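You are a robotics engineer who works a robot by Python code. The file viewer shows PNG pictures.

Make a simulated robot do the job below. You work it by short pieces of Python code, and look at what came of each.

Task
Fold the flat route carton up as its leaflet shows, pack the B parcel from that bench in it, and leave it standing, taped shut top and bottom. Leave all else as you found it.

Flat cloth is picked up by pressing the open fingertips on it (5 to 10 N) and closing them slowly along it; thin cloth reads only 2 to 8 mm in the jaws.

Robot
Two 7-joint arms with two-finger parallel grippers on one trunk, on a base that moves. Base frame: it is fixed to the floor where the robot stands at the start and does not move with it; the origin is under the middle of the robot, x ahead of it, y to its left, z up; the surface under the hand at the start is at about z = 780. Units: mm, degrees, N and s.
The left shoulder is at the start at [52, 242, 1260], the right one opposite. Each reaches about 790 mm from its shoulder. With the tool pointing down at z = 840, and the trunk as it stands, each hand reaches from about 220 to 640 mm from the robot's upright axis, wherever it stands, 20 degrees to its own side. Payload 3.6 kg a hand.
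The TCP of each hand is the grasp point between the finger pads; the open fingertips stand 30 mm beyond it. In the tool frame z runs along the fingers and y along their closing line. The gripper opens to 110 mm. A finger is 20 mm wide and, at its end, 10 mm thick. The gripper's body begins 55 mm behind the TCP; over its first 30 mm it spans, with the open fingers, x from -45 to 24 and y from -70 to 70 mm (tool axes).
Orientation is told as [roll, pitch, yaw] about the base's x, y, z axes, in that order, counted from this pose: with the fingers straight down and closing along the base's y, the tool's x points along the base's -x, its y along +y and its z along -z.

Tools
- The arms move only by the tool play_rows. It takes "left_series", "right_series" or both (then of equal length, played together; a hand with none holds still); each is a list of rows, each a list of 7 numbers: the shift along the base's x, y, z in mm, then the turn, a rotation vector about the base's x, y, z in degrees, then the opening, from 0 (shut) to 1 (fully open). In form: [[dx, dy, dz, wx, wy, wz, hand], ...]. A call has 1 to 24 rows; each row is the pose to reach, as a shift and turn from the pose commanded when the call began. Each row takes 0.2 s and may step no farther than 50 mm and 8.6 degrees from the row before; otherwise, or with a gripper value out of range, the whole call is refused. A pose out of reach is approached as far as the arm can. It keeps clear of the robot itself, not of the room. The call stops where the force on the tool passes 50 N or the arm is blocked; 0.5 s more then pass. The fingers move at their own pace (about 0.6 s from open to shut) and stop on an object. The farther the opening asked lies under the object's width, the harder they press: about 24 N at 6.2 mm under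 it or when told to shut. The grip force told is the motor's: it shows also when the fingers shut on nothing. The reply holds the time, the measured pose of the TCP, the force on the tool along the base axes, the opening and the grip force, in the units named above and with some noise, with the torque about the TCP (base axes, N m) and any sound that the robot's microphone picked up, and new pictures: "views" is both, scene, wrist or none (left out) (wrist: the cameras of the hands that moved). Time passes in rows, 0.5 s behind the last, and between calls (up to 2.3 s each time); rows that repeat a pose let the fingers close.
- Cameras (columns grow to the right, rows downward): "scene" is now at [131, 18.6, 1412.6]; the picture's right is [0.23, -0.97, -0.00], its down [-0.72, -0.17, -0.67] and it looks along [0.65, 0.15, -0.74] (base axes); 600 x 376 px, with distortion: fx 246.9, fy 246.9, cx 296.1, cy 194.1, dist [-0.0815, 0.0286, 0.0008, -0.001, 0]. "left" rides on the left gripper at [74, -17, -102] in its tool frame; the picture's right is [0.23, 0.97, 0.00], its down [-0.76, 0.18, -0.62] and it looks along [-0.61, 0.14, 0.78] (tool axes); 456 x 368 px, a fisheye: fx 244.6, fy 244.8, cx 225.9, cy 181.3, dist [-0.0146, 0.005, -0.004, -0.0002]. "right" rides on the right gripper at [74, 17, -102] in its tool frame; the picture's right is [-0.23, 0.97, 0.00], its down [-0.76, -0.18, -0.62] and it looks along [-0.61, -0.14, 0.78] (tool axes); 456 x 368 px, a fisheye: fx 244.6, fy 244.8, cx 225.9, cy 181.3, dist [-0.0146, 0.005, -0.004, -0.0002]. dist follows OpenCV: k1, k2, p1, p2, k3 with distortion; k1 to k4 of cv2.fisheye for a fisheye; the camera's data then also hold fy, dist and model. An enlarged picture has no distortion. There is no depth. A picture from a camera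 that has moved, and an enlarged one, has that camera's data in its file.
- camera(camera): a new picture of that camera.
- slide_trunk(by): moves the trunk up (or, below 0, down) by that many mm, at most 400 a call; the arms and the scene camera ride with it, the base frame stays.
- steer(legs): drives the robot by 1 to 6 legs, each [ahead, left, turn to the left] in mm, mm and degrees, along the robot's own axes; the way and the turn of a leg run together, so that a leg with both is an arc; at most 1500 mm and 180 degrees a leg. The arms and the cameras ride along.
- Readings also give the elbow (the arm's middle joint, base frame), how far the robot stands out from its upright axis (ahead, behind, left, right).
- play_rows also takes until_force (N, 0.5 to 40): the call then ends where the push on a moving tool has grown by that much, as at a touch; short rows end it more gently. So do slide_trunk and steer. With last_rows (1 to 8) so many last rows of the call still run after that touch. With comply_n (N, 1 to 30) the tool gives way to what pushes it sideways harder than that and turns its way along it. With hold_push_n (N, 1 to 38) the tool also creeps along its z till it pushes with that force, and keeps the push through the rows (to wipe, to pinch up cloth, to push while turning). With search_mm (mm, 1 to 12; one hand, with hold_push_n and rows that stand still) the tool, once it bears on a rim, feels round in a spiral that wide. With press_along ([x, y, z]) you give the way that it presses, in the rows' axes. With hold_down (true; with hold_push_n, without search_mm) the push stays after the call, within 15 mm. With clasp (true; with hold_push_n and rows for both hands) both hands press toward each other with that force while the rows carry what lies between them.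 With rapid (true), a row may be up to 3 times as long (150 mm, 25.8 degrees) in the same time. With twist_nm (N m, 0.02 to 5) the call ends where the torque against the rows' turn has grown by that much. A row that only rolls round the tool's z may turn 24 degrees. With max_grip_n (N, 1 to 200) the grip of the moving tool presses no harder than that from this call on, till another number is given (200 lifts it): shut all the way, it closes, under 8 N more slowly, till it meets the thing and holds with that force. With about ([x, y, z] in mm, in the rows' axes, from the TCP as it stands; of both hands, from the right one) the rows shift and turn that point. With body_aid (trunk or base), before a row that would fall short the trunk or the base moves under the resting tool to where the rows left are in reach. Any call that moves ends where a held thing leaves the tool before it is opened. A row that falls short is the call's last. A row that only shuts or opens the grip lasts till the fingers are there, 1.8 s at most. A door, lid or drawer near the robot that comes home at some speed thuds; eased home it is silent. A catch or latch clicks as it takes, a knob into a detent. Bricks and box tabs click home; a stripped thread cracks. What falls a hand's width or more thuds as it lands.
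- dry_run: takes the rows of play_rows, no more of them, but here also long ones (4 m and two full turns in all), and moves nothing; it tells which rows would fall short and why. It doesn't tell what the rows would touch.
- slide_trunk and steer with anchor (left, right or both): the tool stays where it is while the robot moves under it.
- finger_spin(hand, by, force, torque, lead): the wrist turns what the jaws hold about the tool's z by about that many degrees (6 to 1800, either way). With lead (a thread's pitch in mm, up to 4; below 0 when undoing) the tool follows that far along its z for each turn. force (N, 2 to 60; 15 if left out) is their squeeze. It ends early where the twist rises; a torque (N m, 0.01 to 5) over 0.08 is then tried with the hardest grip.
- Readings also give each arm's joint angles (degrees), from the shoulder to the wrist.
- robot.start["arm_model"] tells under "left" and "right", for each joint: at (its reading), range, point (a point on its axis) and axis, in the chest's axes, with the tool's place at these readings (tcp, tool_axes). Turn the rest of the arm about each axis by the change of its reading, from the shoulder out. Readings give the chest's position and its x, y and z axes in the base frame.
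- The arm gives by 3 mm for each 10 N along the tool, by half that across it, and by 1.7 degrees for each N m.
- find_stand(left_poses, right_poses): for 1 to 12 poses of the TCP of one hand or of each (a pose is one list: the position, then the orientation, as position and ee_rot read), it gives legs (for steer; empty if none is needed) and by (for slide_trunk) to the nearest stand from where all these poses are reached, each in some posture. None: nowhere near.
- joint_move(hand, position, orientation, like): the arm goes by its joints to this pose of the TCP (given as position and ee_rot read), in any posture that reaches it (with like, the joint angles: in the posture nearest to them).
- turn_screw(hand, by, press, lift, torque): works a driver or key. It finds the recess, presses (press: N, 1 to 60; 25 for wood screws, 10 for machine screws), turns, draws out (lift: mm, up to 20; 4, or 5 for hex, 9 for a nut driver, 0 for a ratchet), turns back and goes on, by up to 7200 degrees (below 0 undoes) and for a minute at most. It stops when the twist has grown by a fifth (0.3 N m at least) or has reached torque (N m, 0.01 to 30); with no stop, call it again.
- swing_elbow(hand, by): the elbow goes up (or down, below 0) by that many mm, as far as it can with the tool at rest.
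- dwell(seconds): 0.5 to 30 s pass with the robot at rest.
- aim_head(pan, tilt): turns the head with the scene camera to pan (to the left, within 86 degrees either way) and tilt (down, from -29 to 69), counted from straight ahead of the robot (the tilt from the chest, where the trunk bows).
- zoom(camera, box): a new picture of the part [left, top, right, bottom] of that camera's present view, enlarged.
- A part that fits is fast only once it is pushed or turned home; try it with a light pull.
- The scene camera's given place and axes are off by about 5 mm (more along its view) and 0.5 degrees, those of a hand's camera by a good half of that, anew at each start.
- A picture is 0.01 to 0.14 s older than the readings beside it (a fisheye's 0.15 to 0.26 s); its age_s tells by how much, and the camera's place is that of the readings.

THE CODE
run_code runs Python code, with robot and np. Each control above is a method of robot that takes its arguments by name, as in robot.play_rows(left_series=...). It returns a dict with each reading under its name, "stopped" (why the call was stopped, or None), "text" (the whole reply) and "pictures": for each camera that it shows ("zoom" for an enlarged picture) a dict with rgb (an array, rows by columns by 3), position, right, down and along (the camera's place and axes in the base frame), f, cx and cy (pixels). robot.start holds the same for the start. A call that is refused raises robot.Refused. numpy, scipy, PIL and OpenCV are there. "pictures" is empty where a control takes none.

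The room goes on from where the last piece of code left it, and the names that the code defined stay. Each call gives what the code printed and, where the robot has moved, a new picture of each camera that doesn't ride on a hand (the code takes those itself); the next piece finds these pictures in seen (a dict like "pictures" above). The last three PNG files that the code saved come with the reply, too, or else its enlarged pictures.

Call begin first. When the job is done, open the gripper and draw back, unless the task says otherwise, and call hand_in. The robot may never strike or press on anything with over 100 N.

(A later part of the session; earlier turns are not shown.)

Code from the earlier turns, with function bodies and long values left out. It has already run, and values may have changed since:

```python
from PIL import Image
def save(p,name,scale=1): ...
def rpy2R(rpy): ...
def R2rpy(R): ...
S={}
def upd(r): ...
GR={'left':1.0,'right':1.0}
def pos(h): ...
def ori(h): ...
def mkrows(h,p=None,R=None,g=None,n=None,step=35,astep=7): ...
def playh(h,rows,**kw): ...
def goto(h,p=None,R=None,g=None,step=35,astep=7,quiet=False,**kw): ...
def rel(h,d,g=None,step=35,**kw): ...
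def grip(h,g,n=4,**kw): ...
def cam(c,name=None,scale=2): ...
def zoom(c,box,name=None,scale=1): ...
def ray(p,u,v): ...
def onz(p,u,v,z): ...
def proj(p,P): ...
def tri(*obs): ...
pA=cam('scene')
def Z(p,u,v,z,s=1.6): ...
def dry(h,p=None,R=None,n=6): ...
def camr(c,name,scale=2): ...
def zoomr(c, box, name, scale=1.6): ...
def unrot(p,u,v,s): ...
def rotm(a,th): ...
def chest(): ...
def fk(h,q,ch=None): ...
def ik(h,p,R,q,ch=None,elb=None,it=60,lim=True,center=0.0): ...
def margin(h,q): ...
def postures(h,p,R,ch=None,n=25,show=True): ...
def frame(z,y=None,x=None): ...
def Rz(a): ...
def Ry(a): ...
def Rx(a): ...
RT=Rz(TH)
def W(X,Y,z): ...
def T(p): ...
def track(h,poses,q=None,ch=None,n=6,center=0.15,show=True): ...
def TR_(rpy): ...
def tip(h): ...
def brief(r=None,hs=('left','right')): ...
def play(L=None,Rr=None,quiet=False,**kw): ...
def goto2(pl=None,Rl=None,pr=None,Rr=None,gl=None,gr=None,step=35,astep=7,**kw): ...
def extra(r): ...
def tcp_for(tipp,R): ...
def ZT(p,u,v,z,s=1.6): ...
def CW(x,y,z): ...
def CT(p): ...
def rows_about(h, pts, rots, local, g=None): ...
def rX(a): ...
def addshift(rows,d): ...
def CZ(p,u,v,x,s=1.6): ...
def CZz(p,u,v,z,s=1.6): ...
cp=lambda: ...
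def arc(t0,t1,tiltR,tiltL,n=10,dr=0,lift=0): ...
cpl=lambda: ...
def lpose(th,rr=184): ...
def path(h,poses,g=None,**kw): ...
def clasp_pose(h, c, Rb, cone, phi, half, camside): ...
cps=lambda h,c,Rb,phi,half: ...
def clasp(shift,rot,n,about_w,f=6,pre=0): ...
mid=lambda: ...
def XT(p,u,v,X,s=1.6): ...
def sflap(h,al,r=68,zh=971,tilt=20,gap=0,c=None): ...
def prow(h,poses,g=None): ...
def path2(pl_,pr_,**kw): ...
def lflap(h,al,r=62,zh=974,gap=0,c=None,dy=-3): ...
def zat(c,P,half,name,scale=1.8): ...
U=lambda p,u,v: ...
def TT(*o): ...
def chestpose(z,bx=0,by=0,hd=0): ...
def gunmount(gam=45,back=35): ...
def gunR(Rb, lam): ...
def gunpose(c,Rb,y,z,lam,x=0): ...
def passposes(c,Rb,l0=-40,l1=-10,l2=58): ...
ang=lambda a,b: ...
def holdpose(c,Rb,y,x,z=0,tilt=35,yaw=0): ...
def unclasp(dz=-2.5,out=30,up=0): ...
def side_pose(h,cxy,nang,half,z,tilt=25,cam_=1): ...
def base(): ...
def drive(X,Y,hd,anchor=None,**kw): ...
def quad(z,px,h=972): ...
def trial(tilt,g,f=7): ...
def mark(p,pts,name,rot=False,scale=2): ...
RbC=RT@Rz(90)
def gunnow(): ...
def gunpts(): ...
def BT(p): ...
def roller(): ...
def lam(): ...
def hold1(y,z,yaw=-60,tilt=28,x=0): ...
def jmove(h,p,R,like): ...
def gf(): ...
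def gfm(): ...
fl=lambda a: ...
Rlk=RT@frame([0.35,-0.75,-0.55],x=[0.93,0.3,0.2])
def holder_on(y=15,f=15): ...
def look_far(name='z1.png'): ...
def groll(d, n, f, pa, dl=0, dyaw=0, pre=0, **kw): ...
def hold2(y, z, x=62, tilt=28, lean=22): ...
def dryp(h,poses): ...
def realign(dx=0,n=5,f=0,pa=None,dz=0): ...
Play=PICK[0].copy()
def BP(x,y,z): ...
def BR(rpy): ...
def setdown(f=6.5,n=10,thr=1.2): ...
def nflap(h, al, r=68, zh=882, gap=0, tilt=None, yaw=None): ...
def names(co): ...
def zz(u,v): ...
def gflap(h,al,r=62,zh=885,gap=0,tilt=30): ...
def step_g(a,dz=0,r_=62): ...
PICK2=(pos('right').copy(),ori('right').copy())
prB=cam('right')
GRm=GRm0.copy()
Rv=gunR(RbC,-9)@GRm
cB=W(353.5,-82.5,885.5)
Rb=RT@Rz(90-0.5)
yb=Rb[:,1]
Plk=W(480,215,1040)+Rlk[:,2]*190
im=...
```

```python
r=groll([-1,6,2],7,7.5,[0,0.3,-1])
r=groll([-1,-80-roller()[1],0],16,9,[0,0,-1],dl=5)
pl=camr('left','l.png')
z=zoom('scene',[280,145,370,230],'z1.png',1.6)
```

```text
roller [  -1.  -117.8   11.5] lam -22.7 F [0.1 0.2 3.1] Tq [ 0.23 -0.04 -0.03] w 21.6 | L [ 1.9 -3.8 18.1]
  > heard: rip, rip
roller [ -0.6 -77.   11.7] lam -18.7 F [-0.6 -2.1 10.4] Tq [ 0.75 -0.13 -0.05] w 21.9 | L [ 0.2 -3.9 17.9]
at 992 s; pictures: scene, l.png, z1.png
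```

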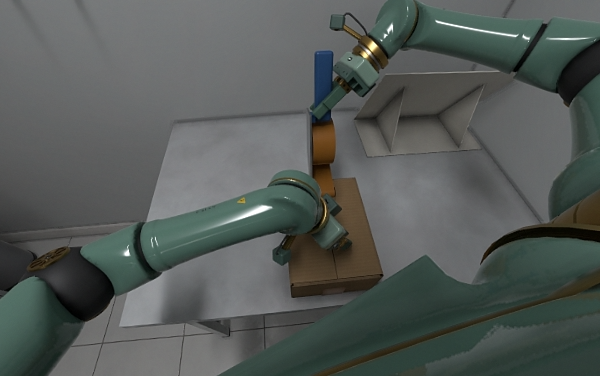

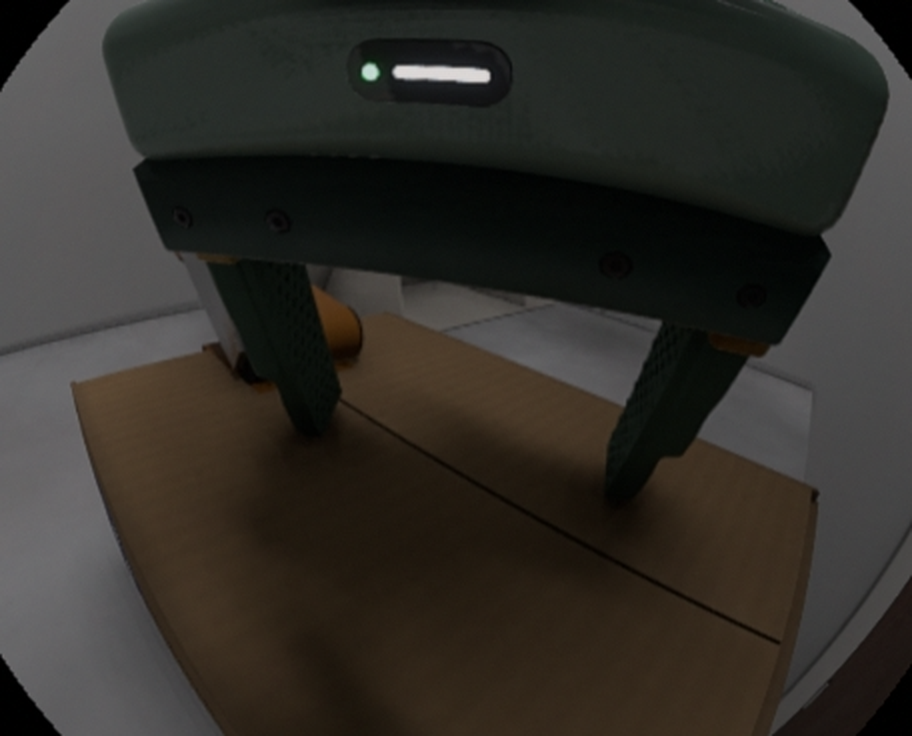

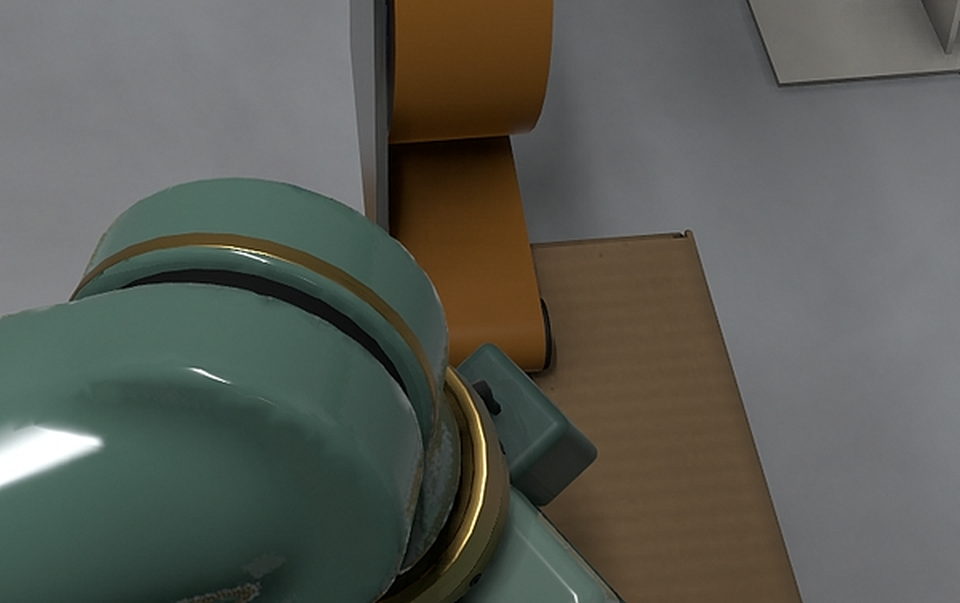

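```python
r=groll([0,4,0],14,9,[0,0,-1],dl=16)
r=rel('left',Rb@np.array([5,8,30]),step=6,quiet=True); print(gf())
r=goto('left',W(380,130,1010),TR_([0,-25,-100]),quiet=True)
r=goto('left',Plk,Rlk,g=1.0,quiet=True); print(gf())
zz_=zat('left',cB+Rb@np.array([0,-120,-15]),48,'z1.png',2)
im=np.asarray(Image.open('z1.png')).astype(float); Image.fromarray(np.clip(im*1.7,0,255).astype(np.uint8)).save('z1.png')
z=zoom('scene',[270,150,400,300],'z2.png',1.6)
```

```text
roller [ -0.1 -72.3  11.5] lam -2.1 F [-0.2  0.7 11.9] Tq [ 0.69 -0.17 -0.07] w 22.2 | L [ 1.4 -3.6 17.2]
[ 0.7  0.7 12.5]
[-0.1  1.6 12.5]
at 1002 s; pictures: scene, z1.png, z2.png
```

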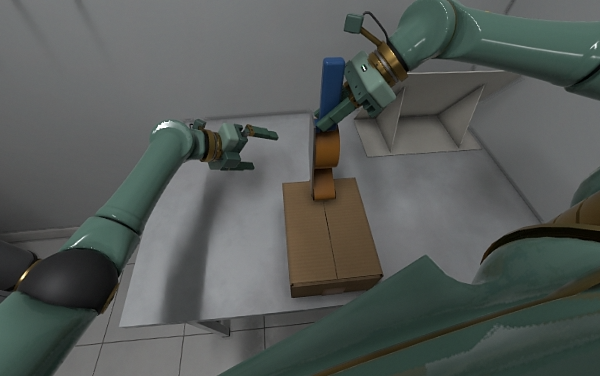

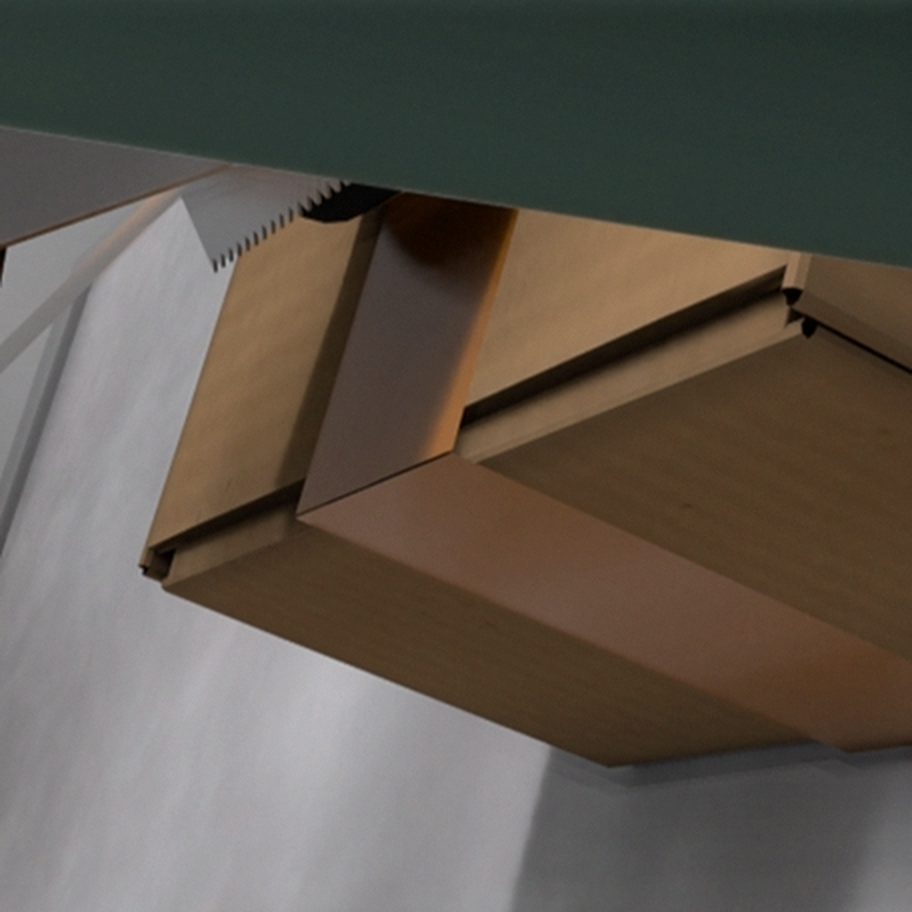

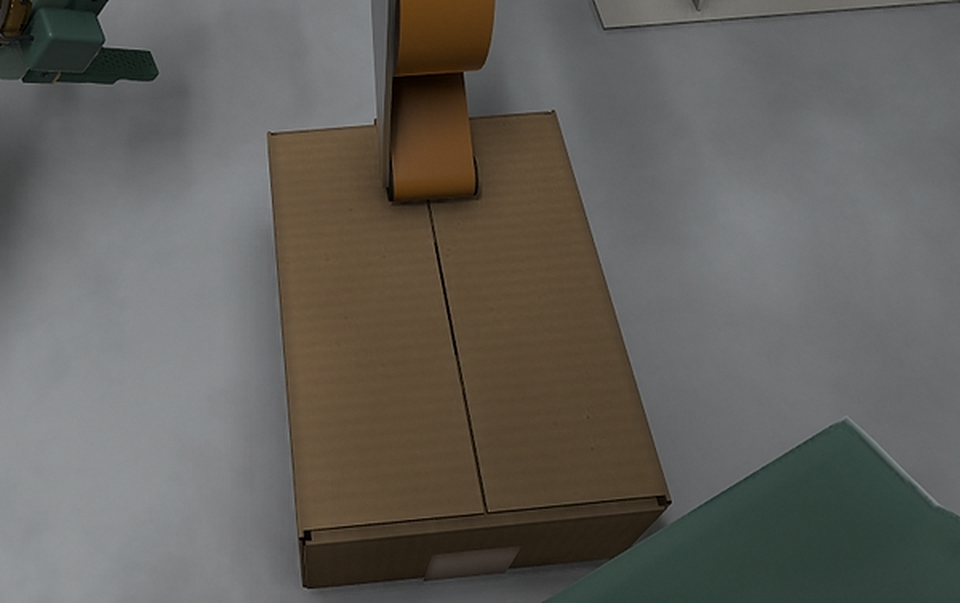

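```python
r=goto('left',W(380,250,1010),TR_([0,-25,-100]),quiet=True)
ab=gunnow()[0]-pos('right')
r=play(Rr=[[0,0,0,*(-yb*0.15*(i+1)),0] for i in range(4)]+[[0,0,0,*(-yb*0.6),0]]*3,about=fl(ab),hold_push_n=8,press_along=[0,0,-1],quiet=True); print(roller(),gf(),Rb.T@np.array(S['right_ft_torque']))
r=groll([-0.3,-15-roller()[1],0],18,8,[0,0,-1],dl=0)
print(S['right_joint angles'],T(S['right_elbow']),T(pos('right')-190*ori('right')[:,2]))
z=zoom('scene',[270,150,400,300],'z2.png',1.6)
```

```text
[ -1.3 -74.3  10.9] [-0.1  0.7  8.2] [ 0.55 -0.01  0.  ]
  > heard: rip, rip, rip
roller [ -3.6 -17.1  11.6] lam -1.4 F [-0.3 -1.2  8.6] Tq [ 0.2 -0.   0. ] w 21.9 | L [-0.5 -0.4  0.5]
[92.7, 88.1, -86.7, 132.3, -82.7, 57.9, -46.5] [ 272.09 -475.7  1230.6 ] [ 411.91 -226.63 1228.1 ]
at 1010 s; pictures: scene, z2.png
```

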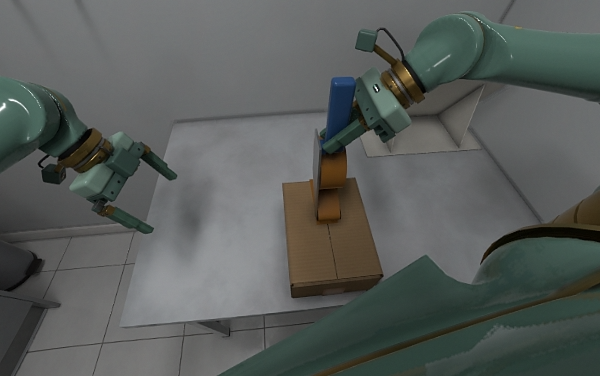

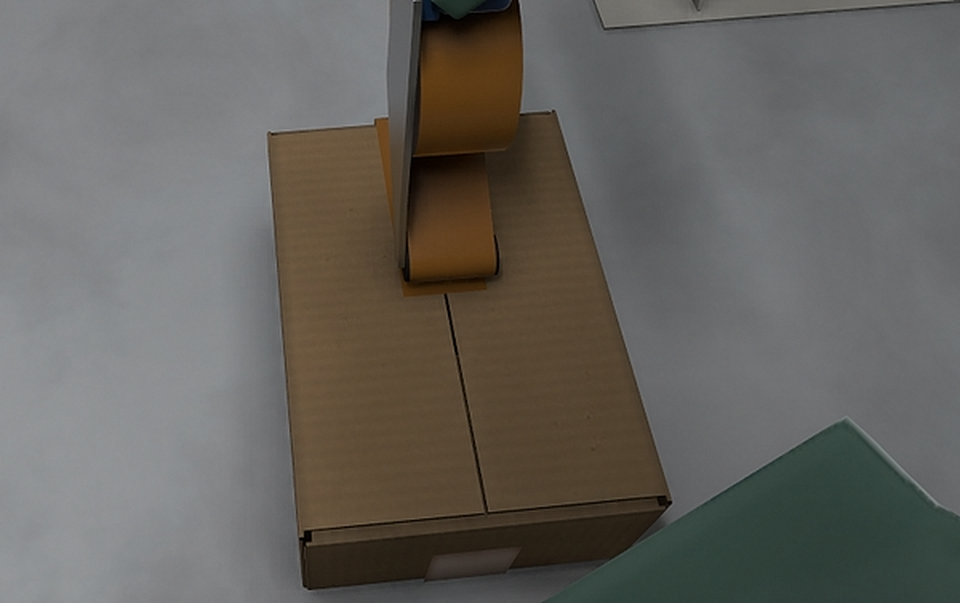

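```python
r=groll([2,0,1.7],3,0,None)
r=goto('left',W(380,320,1030),TR_([0,-25,-70]),quiet=True)
r=drive(-180,0,0,anchor='right'); print(roller(),lam(),gf(),S['right_joint angles'],T(S['right_elbow']))
r=upd(robot.aim_head(pan=-10,tilt=50))
z=zoom('scene',[240,110,400,290],'z2.png',1.6)
```

```text
roller [ -2.6 -16.9  12.2] lam -1.5 F [-0.7 -0.2  5.8] Tq [ 0.2   0.08 -0.03] w 21.9 | L [0.5 0.4 0.7]
left pT [ 322.1  141.7 1027.3] rpyT [ -0.4 -25.1 -92.1] FT [-0.4 -0.5 -0.6] Tq [-0.01 -0.01  0.02] w 110.0 gf 0.2
right pT [ 409.7  -88.7 1094.5] rpyT [ -2.8  45.3 -92.5] FT [-0.3 -0.5  1.4] Tq [-0.12  0.29  0.01] w 21.9 gf 23.9
base [-182.43    0.86   -0.3 ] [649.0, 305.0, 503.0, 438.0]
[ -1.5 -15.9  11.6] -1.8 [-0.7  0.4  5.8] [94.9, 29.8, -86.9, 66.6, -75.4, 79.2, -82.3] [ 164.09 -372.12 1220.6 ]
at 1017 s; pictures: scene, z2.png
```

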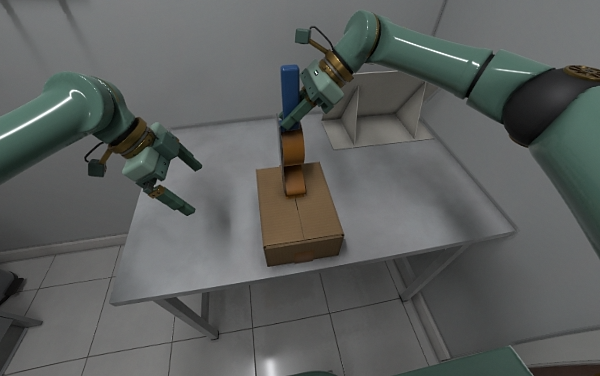

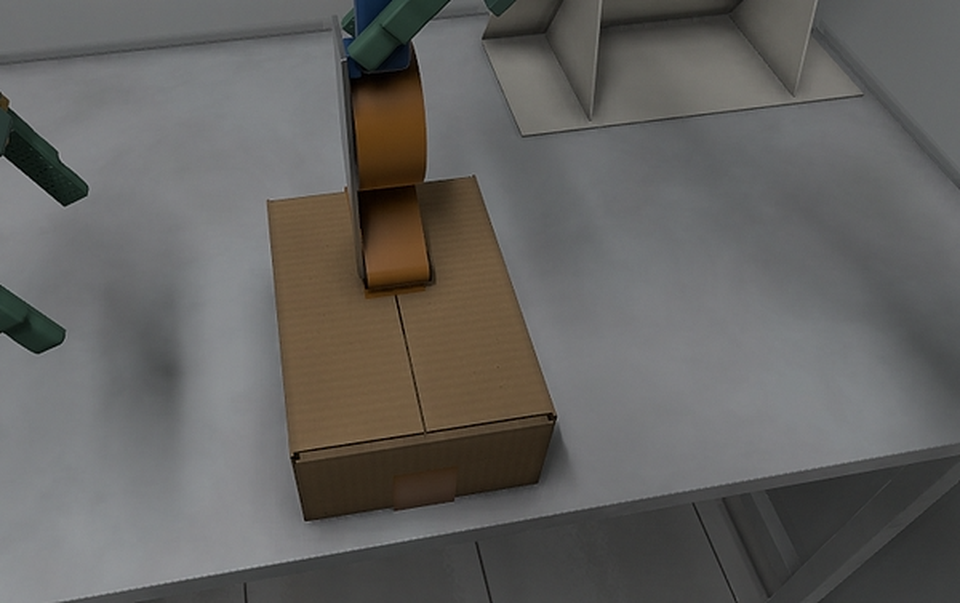

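```python
q4=quad(z,[(268,201),(475,177),(556,417),(292,457)],884)
r=groll([1,0,0],5,8,[0,0,-1])
r=groll([0.5,80-roller()[1],0],24,8,[0,0,-1],dl=22)
print(S['right_joint angles'],T(S['right_elbow']),T(pos('right')-190*ori('right')[:,2]))
z=zoom('scene',[240,110,400,290],'z2.png',1.6)
```

```text
[array([476.2,   9.1, 884. ]), array([ 474.5, -175.2,  884. ]), array([ 225.8, -173.5,  884. ]), array([227.3,  11. , 884. ])]
long -0.41 short 89.5 skew -0.08 centre [350.95 -82.15 884.  ]
roller [ -0.4 -14.   12. ] lam -2.2 F [-1.4 -1.1  9. ] Tq [ 0.26  0.1  -0.01] w 21.9 | L [ 0.2 -0.   0.4]
  > heard: rip, rip, rip, rip
roller [ 0.9 74.5 12.1] lam 21.0 F [-0.7 -0.5  8.9] Tq [-0.29  0.04  0.01] w 21.9 | L [-0.5  0.9  0. ]
[92.9, 56.8, -87.8, 128.9, -106.0, 48.1, -38.6] [  73.48 -484.98 1218.3 ] [ 192.1  -222.73 1218.97]
at 1024 s; pictures: scene, z2.png
```

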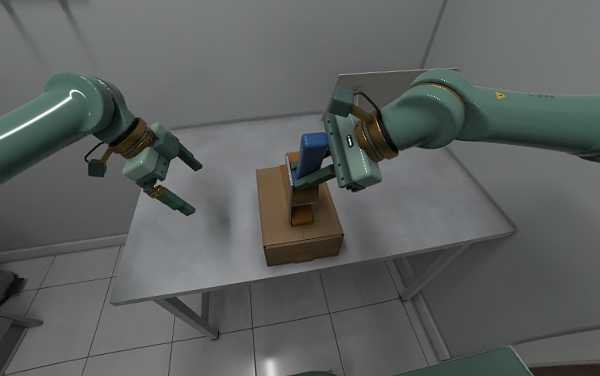

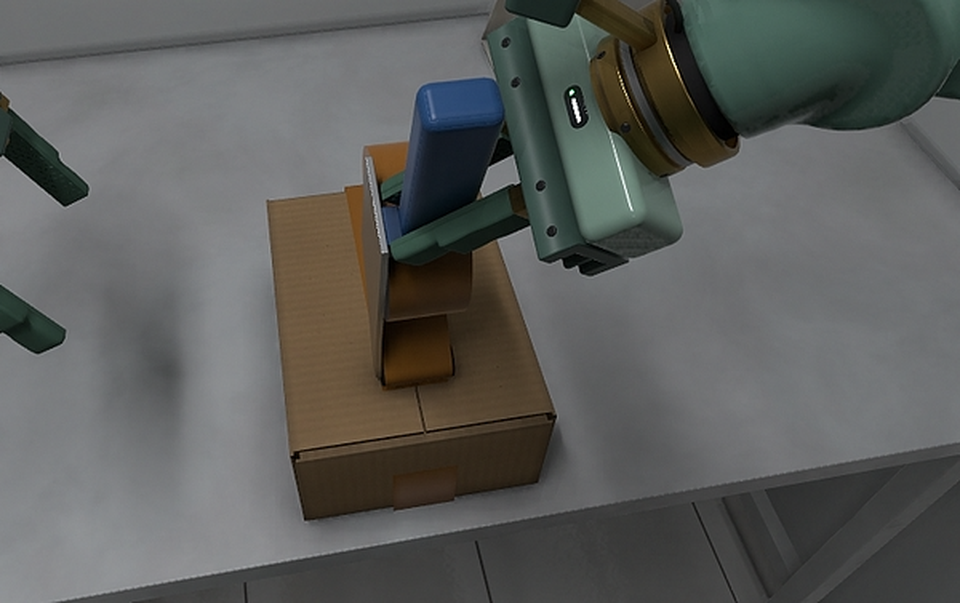

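```python
r=groll([0,0,1.0],2,0,None)
r=goto('left',W(280,170,1010),TR_([0,-25,-70]),quiet=True)
r=drive(-328,0,-15,anchor='both'); print(roller(),lam(),gf(),S['right_joint angles'],T(S['right_elbow']))
r=upd(robot.aim_head(pan=5,tilt=48))
dryp('left',[hold2(45,45,x=68),hold2(45,0,x=68)])
dryp('right',[gunpose(cB,Rb,*a) for a in [(117,12,43),(128,10,52),(137,4,60),(141,-8,66),(141,-30,68),(141,-58,68),(141,-58,45),(141,-58,35)]])
q=track('right',[gunpose(cB,Rb,120,12,45),gunpose(cB,Rb,141,-5,66),gunpose(cB,Rb,141,-58,66),gunpose(cB,Rb,141,-58,38)])
```

```text
roller [-1.  76.6 11.3] lam 20.9 F [-1.4 -0.   7.1] Tq [-0.14 -0.   -0.02] w 21.9 | L [ 1.1  0.5 -0.2]
left pT [ 278.3  168.2 1010.6] rpyT [  0.  -25.  -70.2] FT [-0.9 -0.2  0.2] Tq [0.   0.   0.02] w 110.0 gf 0.2
right pT [ 236.1  -87.6 1095.5] rpyT [ 27.7  41.8 -71.7] FT [-0.3  0.3  3. ] Tq [-0.02 -0.13 -0.01] w 21.9 gf 24.3
base [-326.68   -1.38  -15.2 ] [624.0, 316.0, 571.0, 368.0]
[-2.4 80.  12. ] 20.5 [0.1 0.4 7.4] [91.8, 15.9, -83.7, 71.6, -84.1, 61.2, -82.7] [ -51.77 -384.04 1207.6 ]
every row is in reach
every row is in reach
[  82.   35.  -87.  117. -133.   38.  -41.] mg 27 err 0.0 elbT [-118. -469. 1163.] wrT [  22. -216. 1158.]
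[  24.   31.  -51.  129. -160.   44.  -81.] mg 4 err 0.0 elbT [-273. -414.  967.] wrT [ -79. -215. 1048.]
[  10.   23.  -41.  121. -149.   43. -105.] mg 15 err 0.0 elbT [-320. -363.  936.] wrT [ -79. -215.  995.]
[  52.   27.  -59.  112. -136.   62.  -71.] mg 28 err 0.0 elbT [-154. -422. 1035.] wrT [  34. -216. 1112.]
at 1030 s; pictures: scene
```

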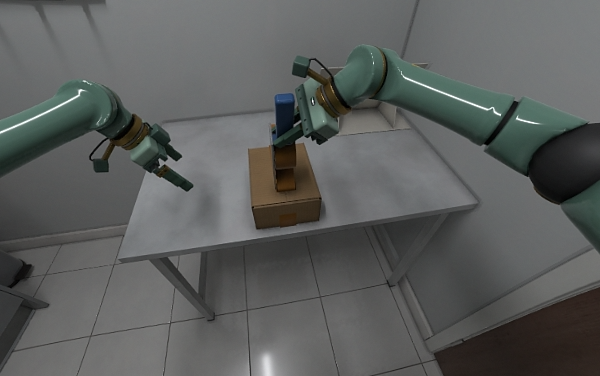

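```python
r=drive(-338,0,-21,anchor='both'); print(roller(),lam(),gf(),S['right_joint angles'],T(S['right_elbow']))
r=upd(robot.aim_head(pan=11,tilt=48))
q=track('right',[gunpose(cB,Rb,120,12,45),gunpose(cB,Rb,141,-5,66),gunpose(cB,Rb,141,-58,66),gunpose(cB,Rb,141,-58,38)])
r=goto('left',*hold2(45,45,x=68),g=1.0,quiet=True)
r=goto('left',*hold2(45,-3,x=68),step=3,until_force=5,quiet=True)
r=play(L=[[0,0,0,0,0,0,1.0]]*12,hold_push_n=19,press_along=[0,0,-1],hold_down=True); print(BT(tip('left')),gf())
pl=camr('left','l.png')
z=zoom('scene',[220,120,360,260],'z2.png',1.6)
```

```text
left pT [ 279.3  168.8 1009.3] rpyT [ -0.2 -25.  -70.1] FT [0.  0.3 0. ] Tq [-0.04 -0.02  0.  ] w 110.0 gf 0.0
right pT [ 236.4  -88.2 1095. ] rpyT [ 27.5  41.8 -72. ] FT [-0.7  1.  -1.7] Tq [0.01 0.1  0.03] w 21.9 gf 24.1
base [-338.07    0.46  -20.9 ] [631.0, 304.0, 591.0, 302.0]
[-3.3 80.2 11.4] 20.4 [0.7 0.8 2.7] [92.3, 3.2, -83.1, 56.2, -81.4, 66.5, -93.4] [ -73.18 -347.97 1208.6 ]
[  85.   26.  -90.  108. -122.   34.  -49.] mg 36 err 0.0 elbT [-142. -454. 1172.] wrT [  22. -216. 1158.]
[  35.   28.  -61.  122. -155.   40.  -78.] mg 9 err 0.0 elbT [-274. -419.  984.] wrT [ -79. -215. 1048.]
[  22.   23.  -51.  115. -145.   39. -101.] mg 19 err 0.0 elbT [-315. -375.  947.] wrT [ -79. -215.  995.]
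[  60.   21.  -67.  103. -128.   56.  -73.] mg 36 err 0.0 elbT [-167. -417. 1060.] wrT [  34. -216. 1112.]
STOPPED: stopped in row 17 (left hand): the force on the tool changed by as much as was asked; the commanded pose now l
left pT [309.8  -9.1 916.3] rpyT [  0.2 -28.  -90.6] FT [-1.1  0.4 -0.1] Tq [-0.03 -0.01  0.  ] w 110.0 gf 0.0
left pT [308.5  -8.7 915.8] rpyT [  0.  -28.5 -90.5] FT [-0.2  2.1 20.3] Tq [-0.06  0.23 -0.03] w 110.0 gf 0.1
[59.07 45.65  3.94] [-1.  -0.1  0.6]
at 1042 s; pictures: scene, l.png, z2.png
```

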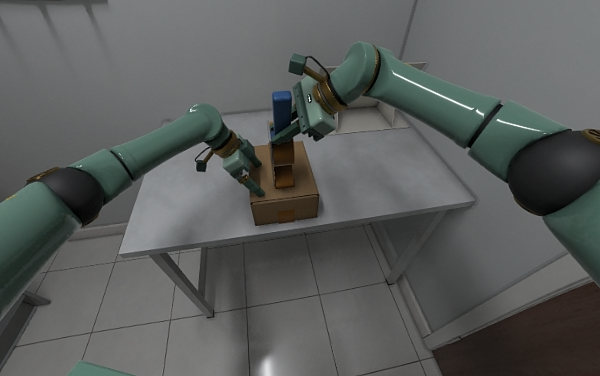

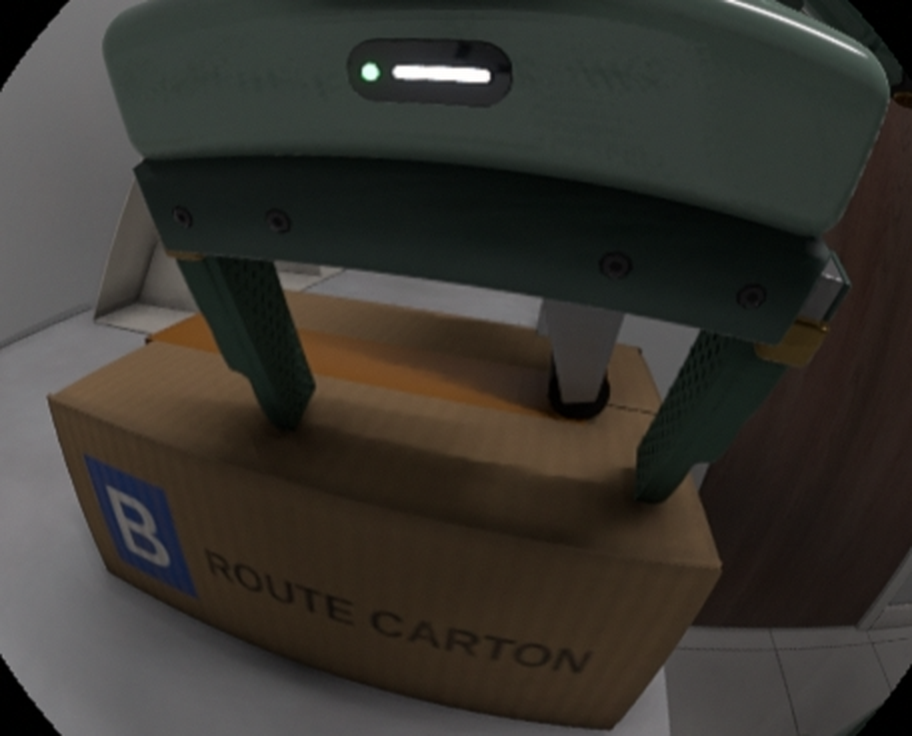

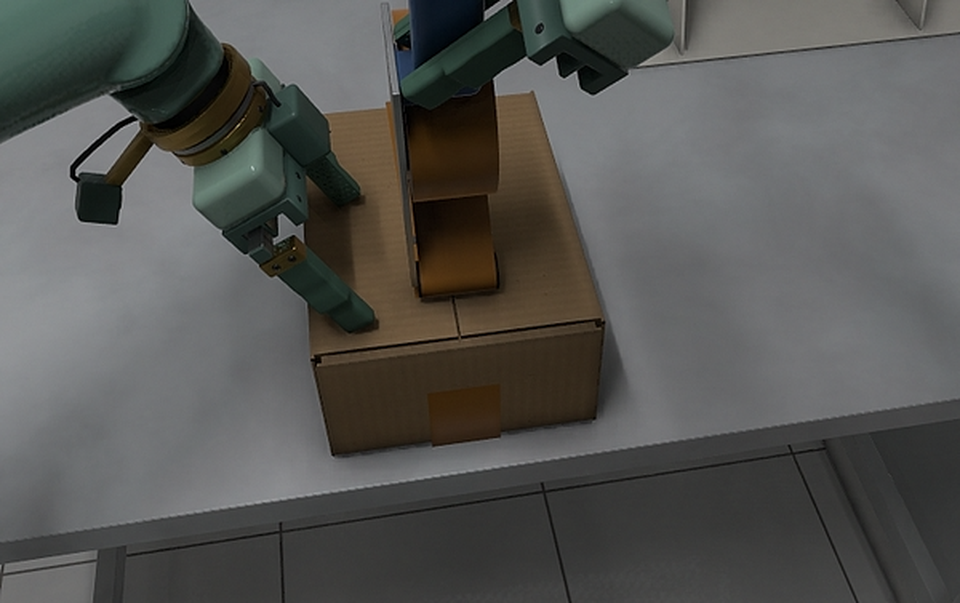

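```python
r=groll([2,0,0],8,8,[0,0,-1])
r=groll([0.5,18,0],12,8,[0,0,-1],dl=8)
r=groll([0,0,0],4,8,[0,0,-1])
r=groll([0,116-roller()[1],0],12,8,[0,0,-1],dl=8)
r=groll([0,0,0],6,8,[0,0,-1])
pl=camr('left','l.png')
```

```text
roller [-2.9 82.1 12.7] lam 20.8 F [-0.9 -0.1  7.5] Tq [-0.06  0.05 -0.01] w 21.9 | L [ 1.1 -1.8 18.6]
  > heard: rip
roller [ 0.3 96.2 11.8] lam 29.3 F [0.3 0.2 7.5] Tq [-0.38 -0.08  0.03] w 21.9 | L [ 0.4 -1.6 18.6]
roller [ 0.  96.2 11.8] lam 29.4 F [-0.7 -1.5  8.5] Tq [-0.39  0.03 -0.04] w 21.9 | L [ 0.9 -1.7 19.5]
  > heard: rip
roller [  0.9 117.   11.1] lam 37.1 F [0.3 0.1 6.1] Tq [-0.27  0.06 -0.02] w 21.9 | L [ 1.5  0.  19.4]
roller [  1.2 117.   11.1] lam 37.2 F [0.4 1.7 8.9] Tq [-0.32  0.02 -0.02] w 21.9 | L [ 0.1 -0.8 19.7]
at 1052 s; pictures: scene, l.png
```

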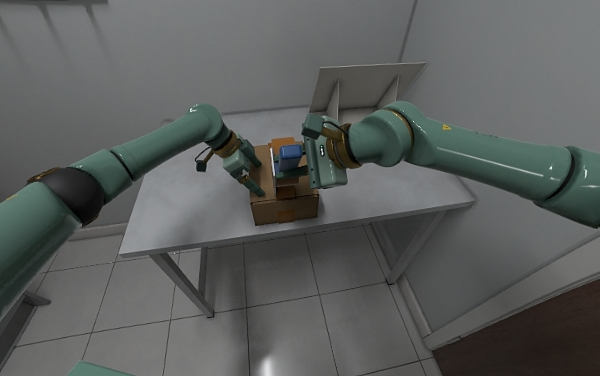

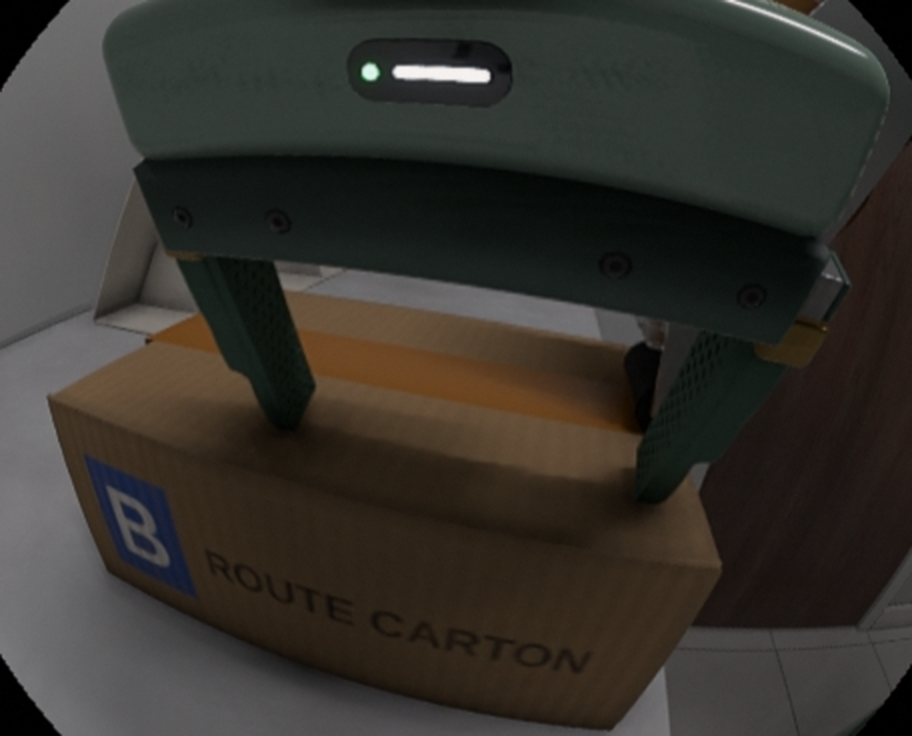

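```python
r=groll([-0.5,3,0],12,7.5,[0,0,-1],dl=11)
r=groll([0,2,0],12,7,[0,0,-1],dl=10)
r=groll([0,7,-1.5],10,7,[0,-0.35,-0.93],dl=3)
```

```text
roller [ -1.2 121.7  12. ] lam 47.7 F [-0.4  0.6  2.7] Tq [0.04 0.01 0.04] w 21.9 | L [ 2.2  0.8 18.4]
roller [ -0.7 124.3  10.8] lam 57.5 F [ 0.  -0.   1.7] Tq [0.12 0.03 0.01] w 21.9 | L [ 1.3 -0.7 20.2]
roller [ -0.7 129.3   9.8] lam 61.5 F [-0.7  2.4  6.8] Tq [-0.38  0.02  0.01] w 21.9 | L [ 0.7 -1.3 18.4]
at 1060 s; pictures: scene
```

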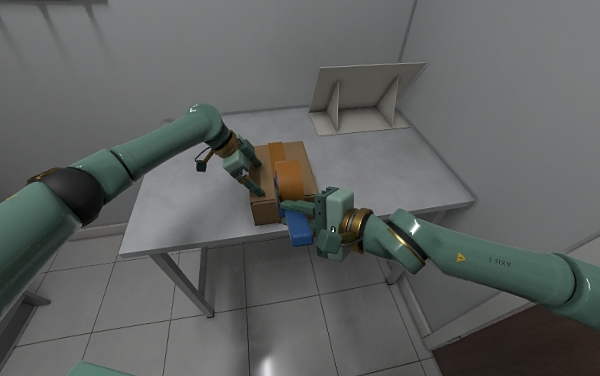

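```python
r=groll([0,7,-0.5],10,6.8,[0,-0.65,-0.76],dl=2)
r=groll([0,4.5,-2],10,6.8,[0,-0.9,-0.42],dl=2)
```

```text
roller [ -0.3 133.8   4.1] lam 62.5 F [-0.4  2.5  4.1] Tq [-0.13 -0.08  0.02] w 21.9 | L [ 1.8 -0.6 18.3]
roller [ -2.  133.8   5.1] lam 65.3 F [-0.3  3.8  7.2] Tq [-0.36 -0.01 -0.02] w 21.9 | L [ 0.5 -2.3 17.9]
at 1065 s; pictures: scene
```

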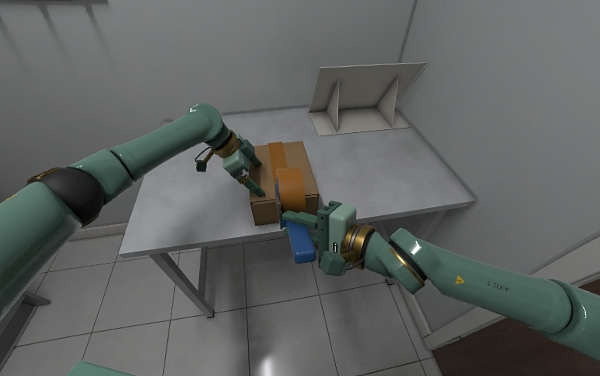

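```python
for i in range(4):
    r=groll([0.4,2.2,-0.3],4,0,None)
    if gf()[2]<2.0: break
```

```text
roller [ -1.7 136.1   4.1] lam 65.4 F [-0.1  3.3  6.6] Tq [-0.48  0.05 -0.07] w 21.9 | L [ 0.9 -2.1 16.9]
  > heard: rip
roller [  1.  142.6  -3.7] lam 63.3 F [-0.1  1.8  0.1] Tq [ 0.49 -0.   -0.01] w 21.9 | L [ 1.6  0.5 19.3]
at 1067 s; pictures: scene
```

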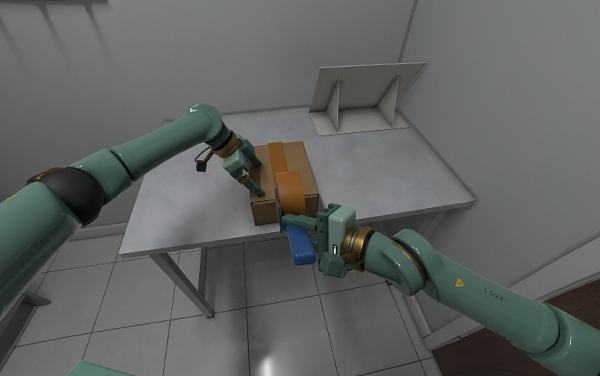

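```python
r=groll([0,0,0],10,6.8,[0,-1,0],dl=2.5)
realign(dx=-roller()[0],dz=-5,n=8,f=6.8,pa=[0,-1,0])
r=groll([0,0,-54-roller()[2]],22,7,[0,-1,0])
z=zoom('scene',[235,165,345,265],'z2.png',1.6)
```

```text
roller [  0.7 140.2  -6.9] lam 64.7 F [ 0.1  6.4 -0.2] Tq [ 1.12 -0.04  0.09] w 22.2 | L [ 1.5 -1.1 18.9]
fix [-0.   0.8 -0.1]
[  0.8 140.2 -13. ] 65.1 [0.8 6.9 0.3] [ 0.99 -0.    0.12]
  > heard: rip, rip, snap, rip
roller [ -0.3 141.1 -53.4] lam 65.2 F [0.  7.  1.2] Tq [ 1.03 -0.01  0.08] w 22.3 | L [ 0.9 -2.6 19.4]
at 1076 s; pictures: scene, z2.png
```

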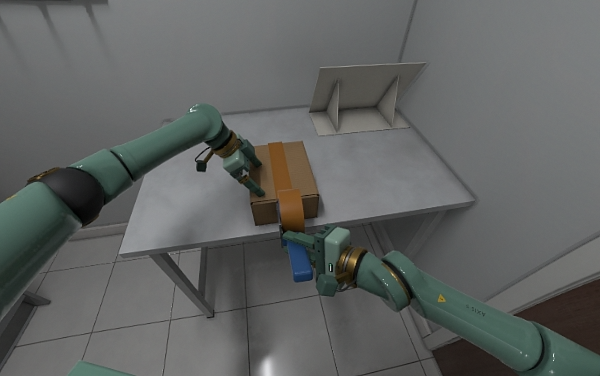

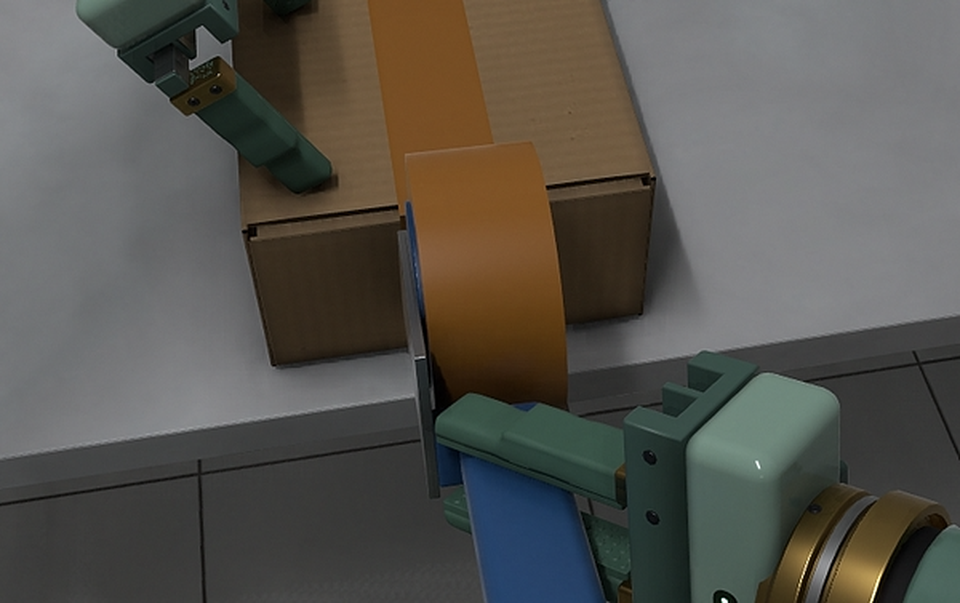

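```python
for dl in (-10,-6,-4,-3,-3,-2):
    r=groll([0,0,0],8,5,[0,-1,0],dl=dl)
    if 'heard' in r['text'] and 'snap' in r['text'].split('heard')[1][:60]: break
z=zoom('scene',[235,165,345,265],'z2.png',1.6)
```

```text
roller [ -1.  141.  -51.9] lam 56.0 F [-0.7  1.9  0.1] Tq [0.52 0.03 0.04] w 22.2 | L [ 2.1 -0.  19. ]
roller [ -0.3 139.9 -50.1] lam 50.5 F [-0.8  1.8  0.4] Tq [0.52 0.02 0.01] w 22.2 | L [ 2.1 -0.2 19.1]
roller [ -0.6 139.9 -49.2] lam 46.5 F [0.3 1.6 0. ] Tq [0.52 0.02 0.02] w 22.2 | L [ 2.  -0.4 19.8]
roller [  0.5 140.  -49.5] lam 43.4 F [-0.2  1.9 -0.2] Tq [0.51 0.01 0.04] w 22.2 | L [ 2.5  0.4 19. ]
  > heard: snap
roller [ -0.6 142.1 -48.9] lam 40.0 F [-0.6  2.1  0.3] Tq [ 0.54 -0.02  0.04] w 22.2 | L [ 1.5 -0.1 19.7]
at 1086 s; pictures: scene, z2.png
```

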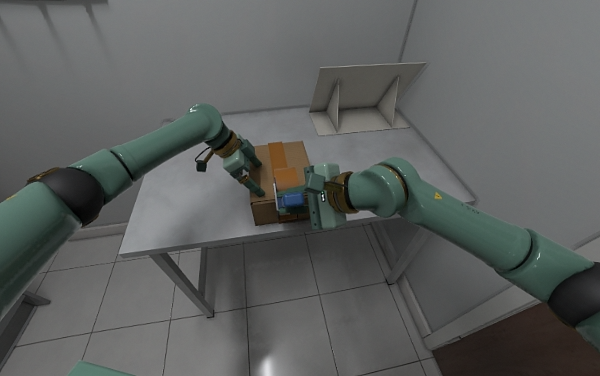

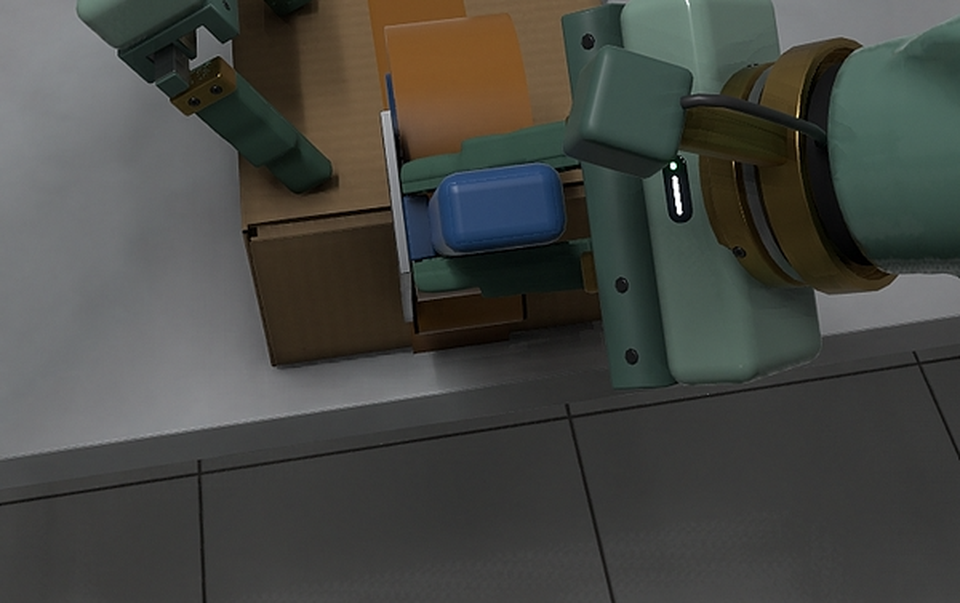

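```python
r=groll([0,25,0],8,0,None)
r=groll([-110,20,70],8,0,None,dl=-15)
r=groll([-40,0,50],4,0,None,dl=-15)
r=rel('left',[0,0,8],step=2,quiet=True)
r=rel('left',Rb@np.array([60,0,60]),quiet=True)
r=upd(robot.dwell(seconds=3)); extra(r)
z=zoom('scene',[240,135,335,235],'z2.png',1.6)
pl=camr('left','l.png')
```

```text
roller [ -1.3 160.7 -48.8] lam 41.0 F [-0.2 -0.6  0.9] Tq [ 0.27  0.   -0.03] w 22.2 | L [ 2.8  0.9 20.6]
roller [-110.9  180.9   20.9] lam 25.9 F [-0.3 -0.  -0.3] Tq [ 0.21 -0.02  0.01] w 22.1 | L [ 1.2 -0.1 19.3]
roller [-150.   180.7   70.5] lam 11.3 F [0.7 0.4 1.1] Tq [0.13 0.01 0.01] w 21.9 | L [ 1.8 -0.3 19.8]
at 1097 s; pictures: scene, z2.png, l.png
```

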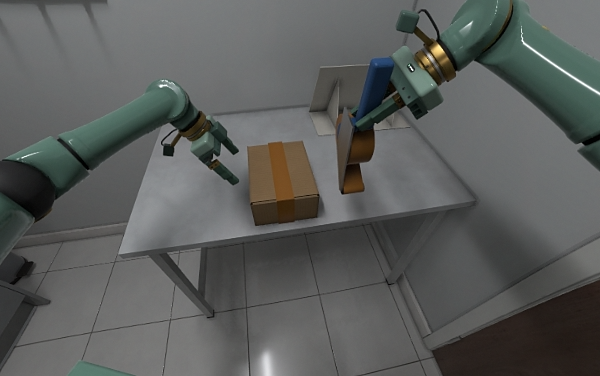

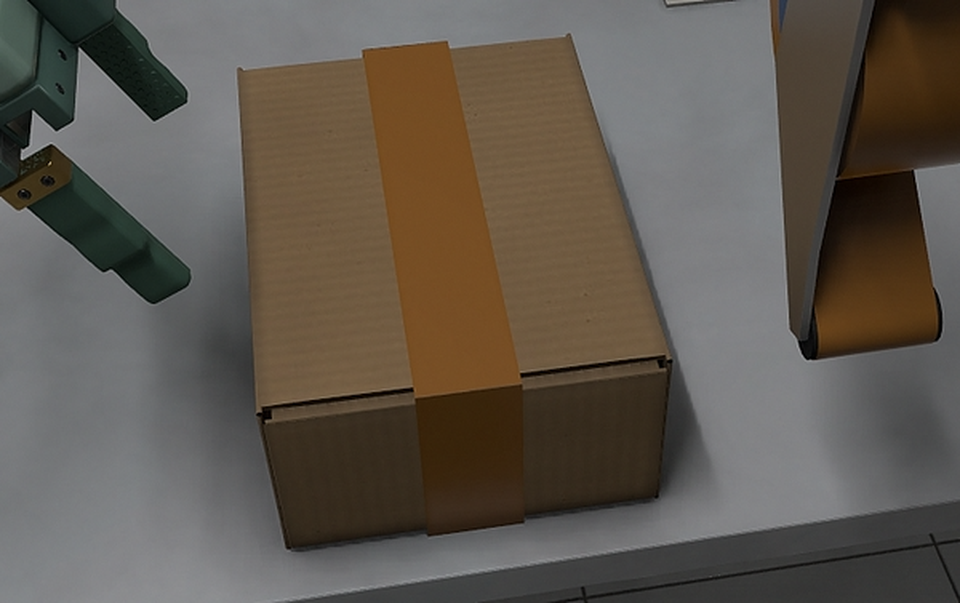

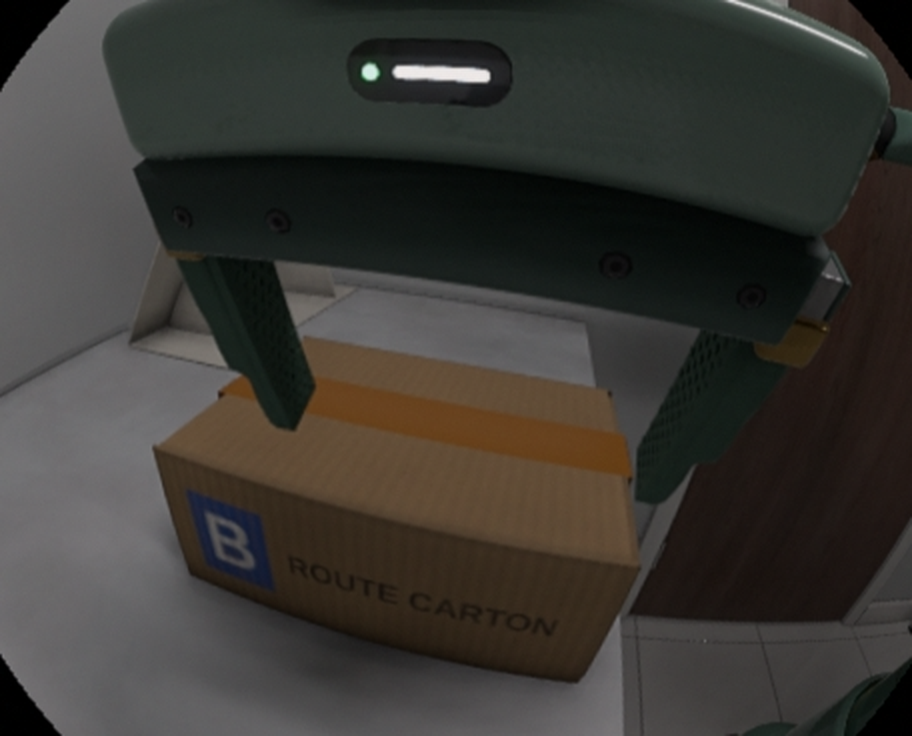

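```python
r=goto2(W(220,290,1080),TR_([0,-25,-60]),W(150,-240,1215),gunR(RbC,-5)@GRm)
print(S['left_joint angles'],S['right_joint angles'],T(gunnow()[0]))
r=upd(robot.aim_head(pan=0,tilt=55))
r=drive(-200,430,-12)
r=drive(-99.5,427,-12.3)
print(T(gunnow()[0]),S['right_joint angles'])
Rlay=PICK2[1].copy(); Play2=PICK2[0].copy()
dryp('right',[(W(400,280,1215),Rv),(W(430,270,1150),TR_([0,-10,-30])),(Play2+RT@[-60,0,230],Rlay),(Play2+[0,0,60],Rlay)])
```

```text
left pT [ 221.3  292.5 1080.4] rpyT [ -0.3 -25.2 -60. ] FT [-0.5  0.2 -0.6] Tq [0.   0.04 0.03] w 110.0 gf 0.0
right pT [ 150.1 -238.5 1214.6] rpyT [ -7.1  44.9 -95.3] FT [ 0.   0.1 -4.4] Tq [-0.01  0.03 -0.01] w 21.9 gf 24.3
[67.9, 94.3, -58.8, 105.4, 128.9, -82.9, -5.6] [101.7, 18.6, -73.8, 56.3, -90.3, 115.9, -100.8] [  99.29 -234.75 1019.61]
left pT [ 308.3  802.8 1080.6] rpyT [ -0.2 -25.1 -51.3] FT [-0.2  0.3  0.6] Tq [0.   0.01 0.  ] w 110.0 gf 0.1
right pT [ 317.7  265.9 1215.9] rpyT [ -7.1  44.8 -86.5] FT [-0.2 -0.3 -4.5] Tq [ 0.02  0.1  -0.02] w 21.9 gf 24.6
base [-199.66  428.47  -12.3 ] [651.0, 302.0, 619.0, 390.0]
left pT [ 408.   801.7 1080.4] rpyT [ -0.1 -25.1 -51.3] FT [-0.7  0.1 -0.3] Tq [ 0.02 -0.02 -0.02] w 110.0 gf 0.1
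right pT [ 415.7  264.8 1215.1] rpyT [ -7.   44.7 -86.6] FT [-0.8  0.4 -3.5] Tq [-0.02  0.    0.  ] w 21.9 gf 24.1
base [-102.19  428.54  -12.3 ] [650.0, 306.0, 620.0, 389.0]
[ 365.16  260.21 1020.05] [101.7, 18.6, -73.7, 56.3, -90.3, 115.8, -100.7]
every row is in reach
at 1106 s; pictures: scene
```

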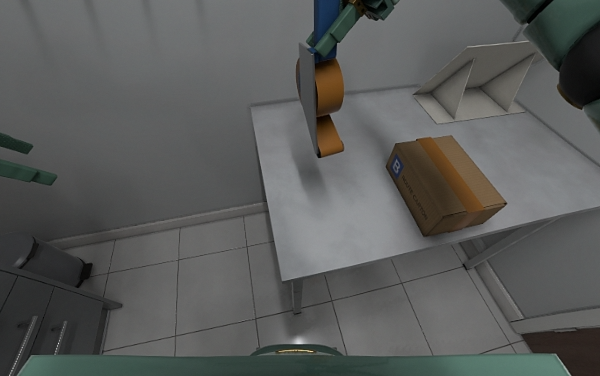

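```python
r=goto('right',W(400,280,1215),Rv,quiet=True)
r=goto('right',W(430,270,1150),TR_([0,-10,-30]),quiet=True,astep=5)
r=goto('right',Play+RT@np.array([-60,0,230]),Rlay,quiet=True,astep=5)
r=upd(robot.slide_trunk(by=1198-S['chest position'][2]))
r=goto('right',Play+[0,0,110],Rlay,quiet=True)
r=goto('right',Play+[0,0,27],Rlay,step=15,until_force=8)
prC=cam('right')
a_=prB['rgb'][::-1,::-1].astype(float); b_=prC['rgb'][::-1,::-1].astype(float)
im=np.stack([a_.mean(2),b_.mean(2),b_.mean(2)],2)*2
Image.fromarray(np.clip(im,0,255).astype(np.uint8)).resize((912,736),Image.LANCZOS).save('r.png')
```

```text
right pT [545.7 261.6 837.4] rpyT [  0.4 -45.2   9.2] FT [-0.1  0.1 -4.1] Tq [-0.19  0.29  0.01] w 21.9 gf 24.2
at 1121 s; pictures: scene, r.png
```

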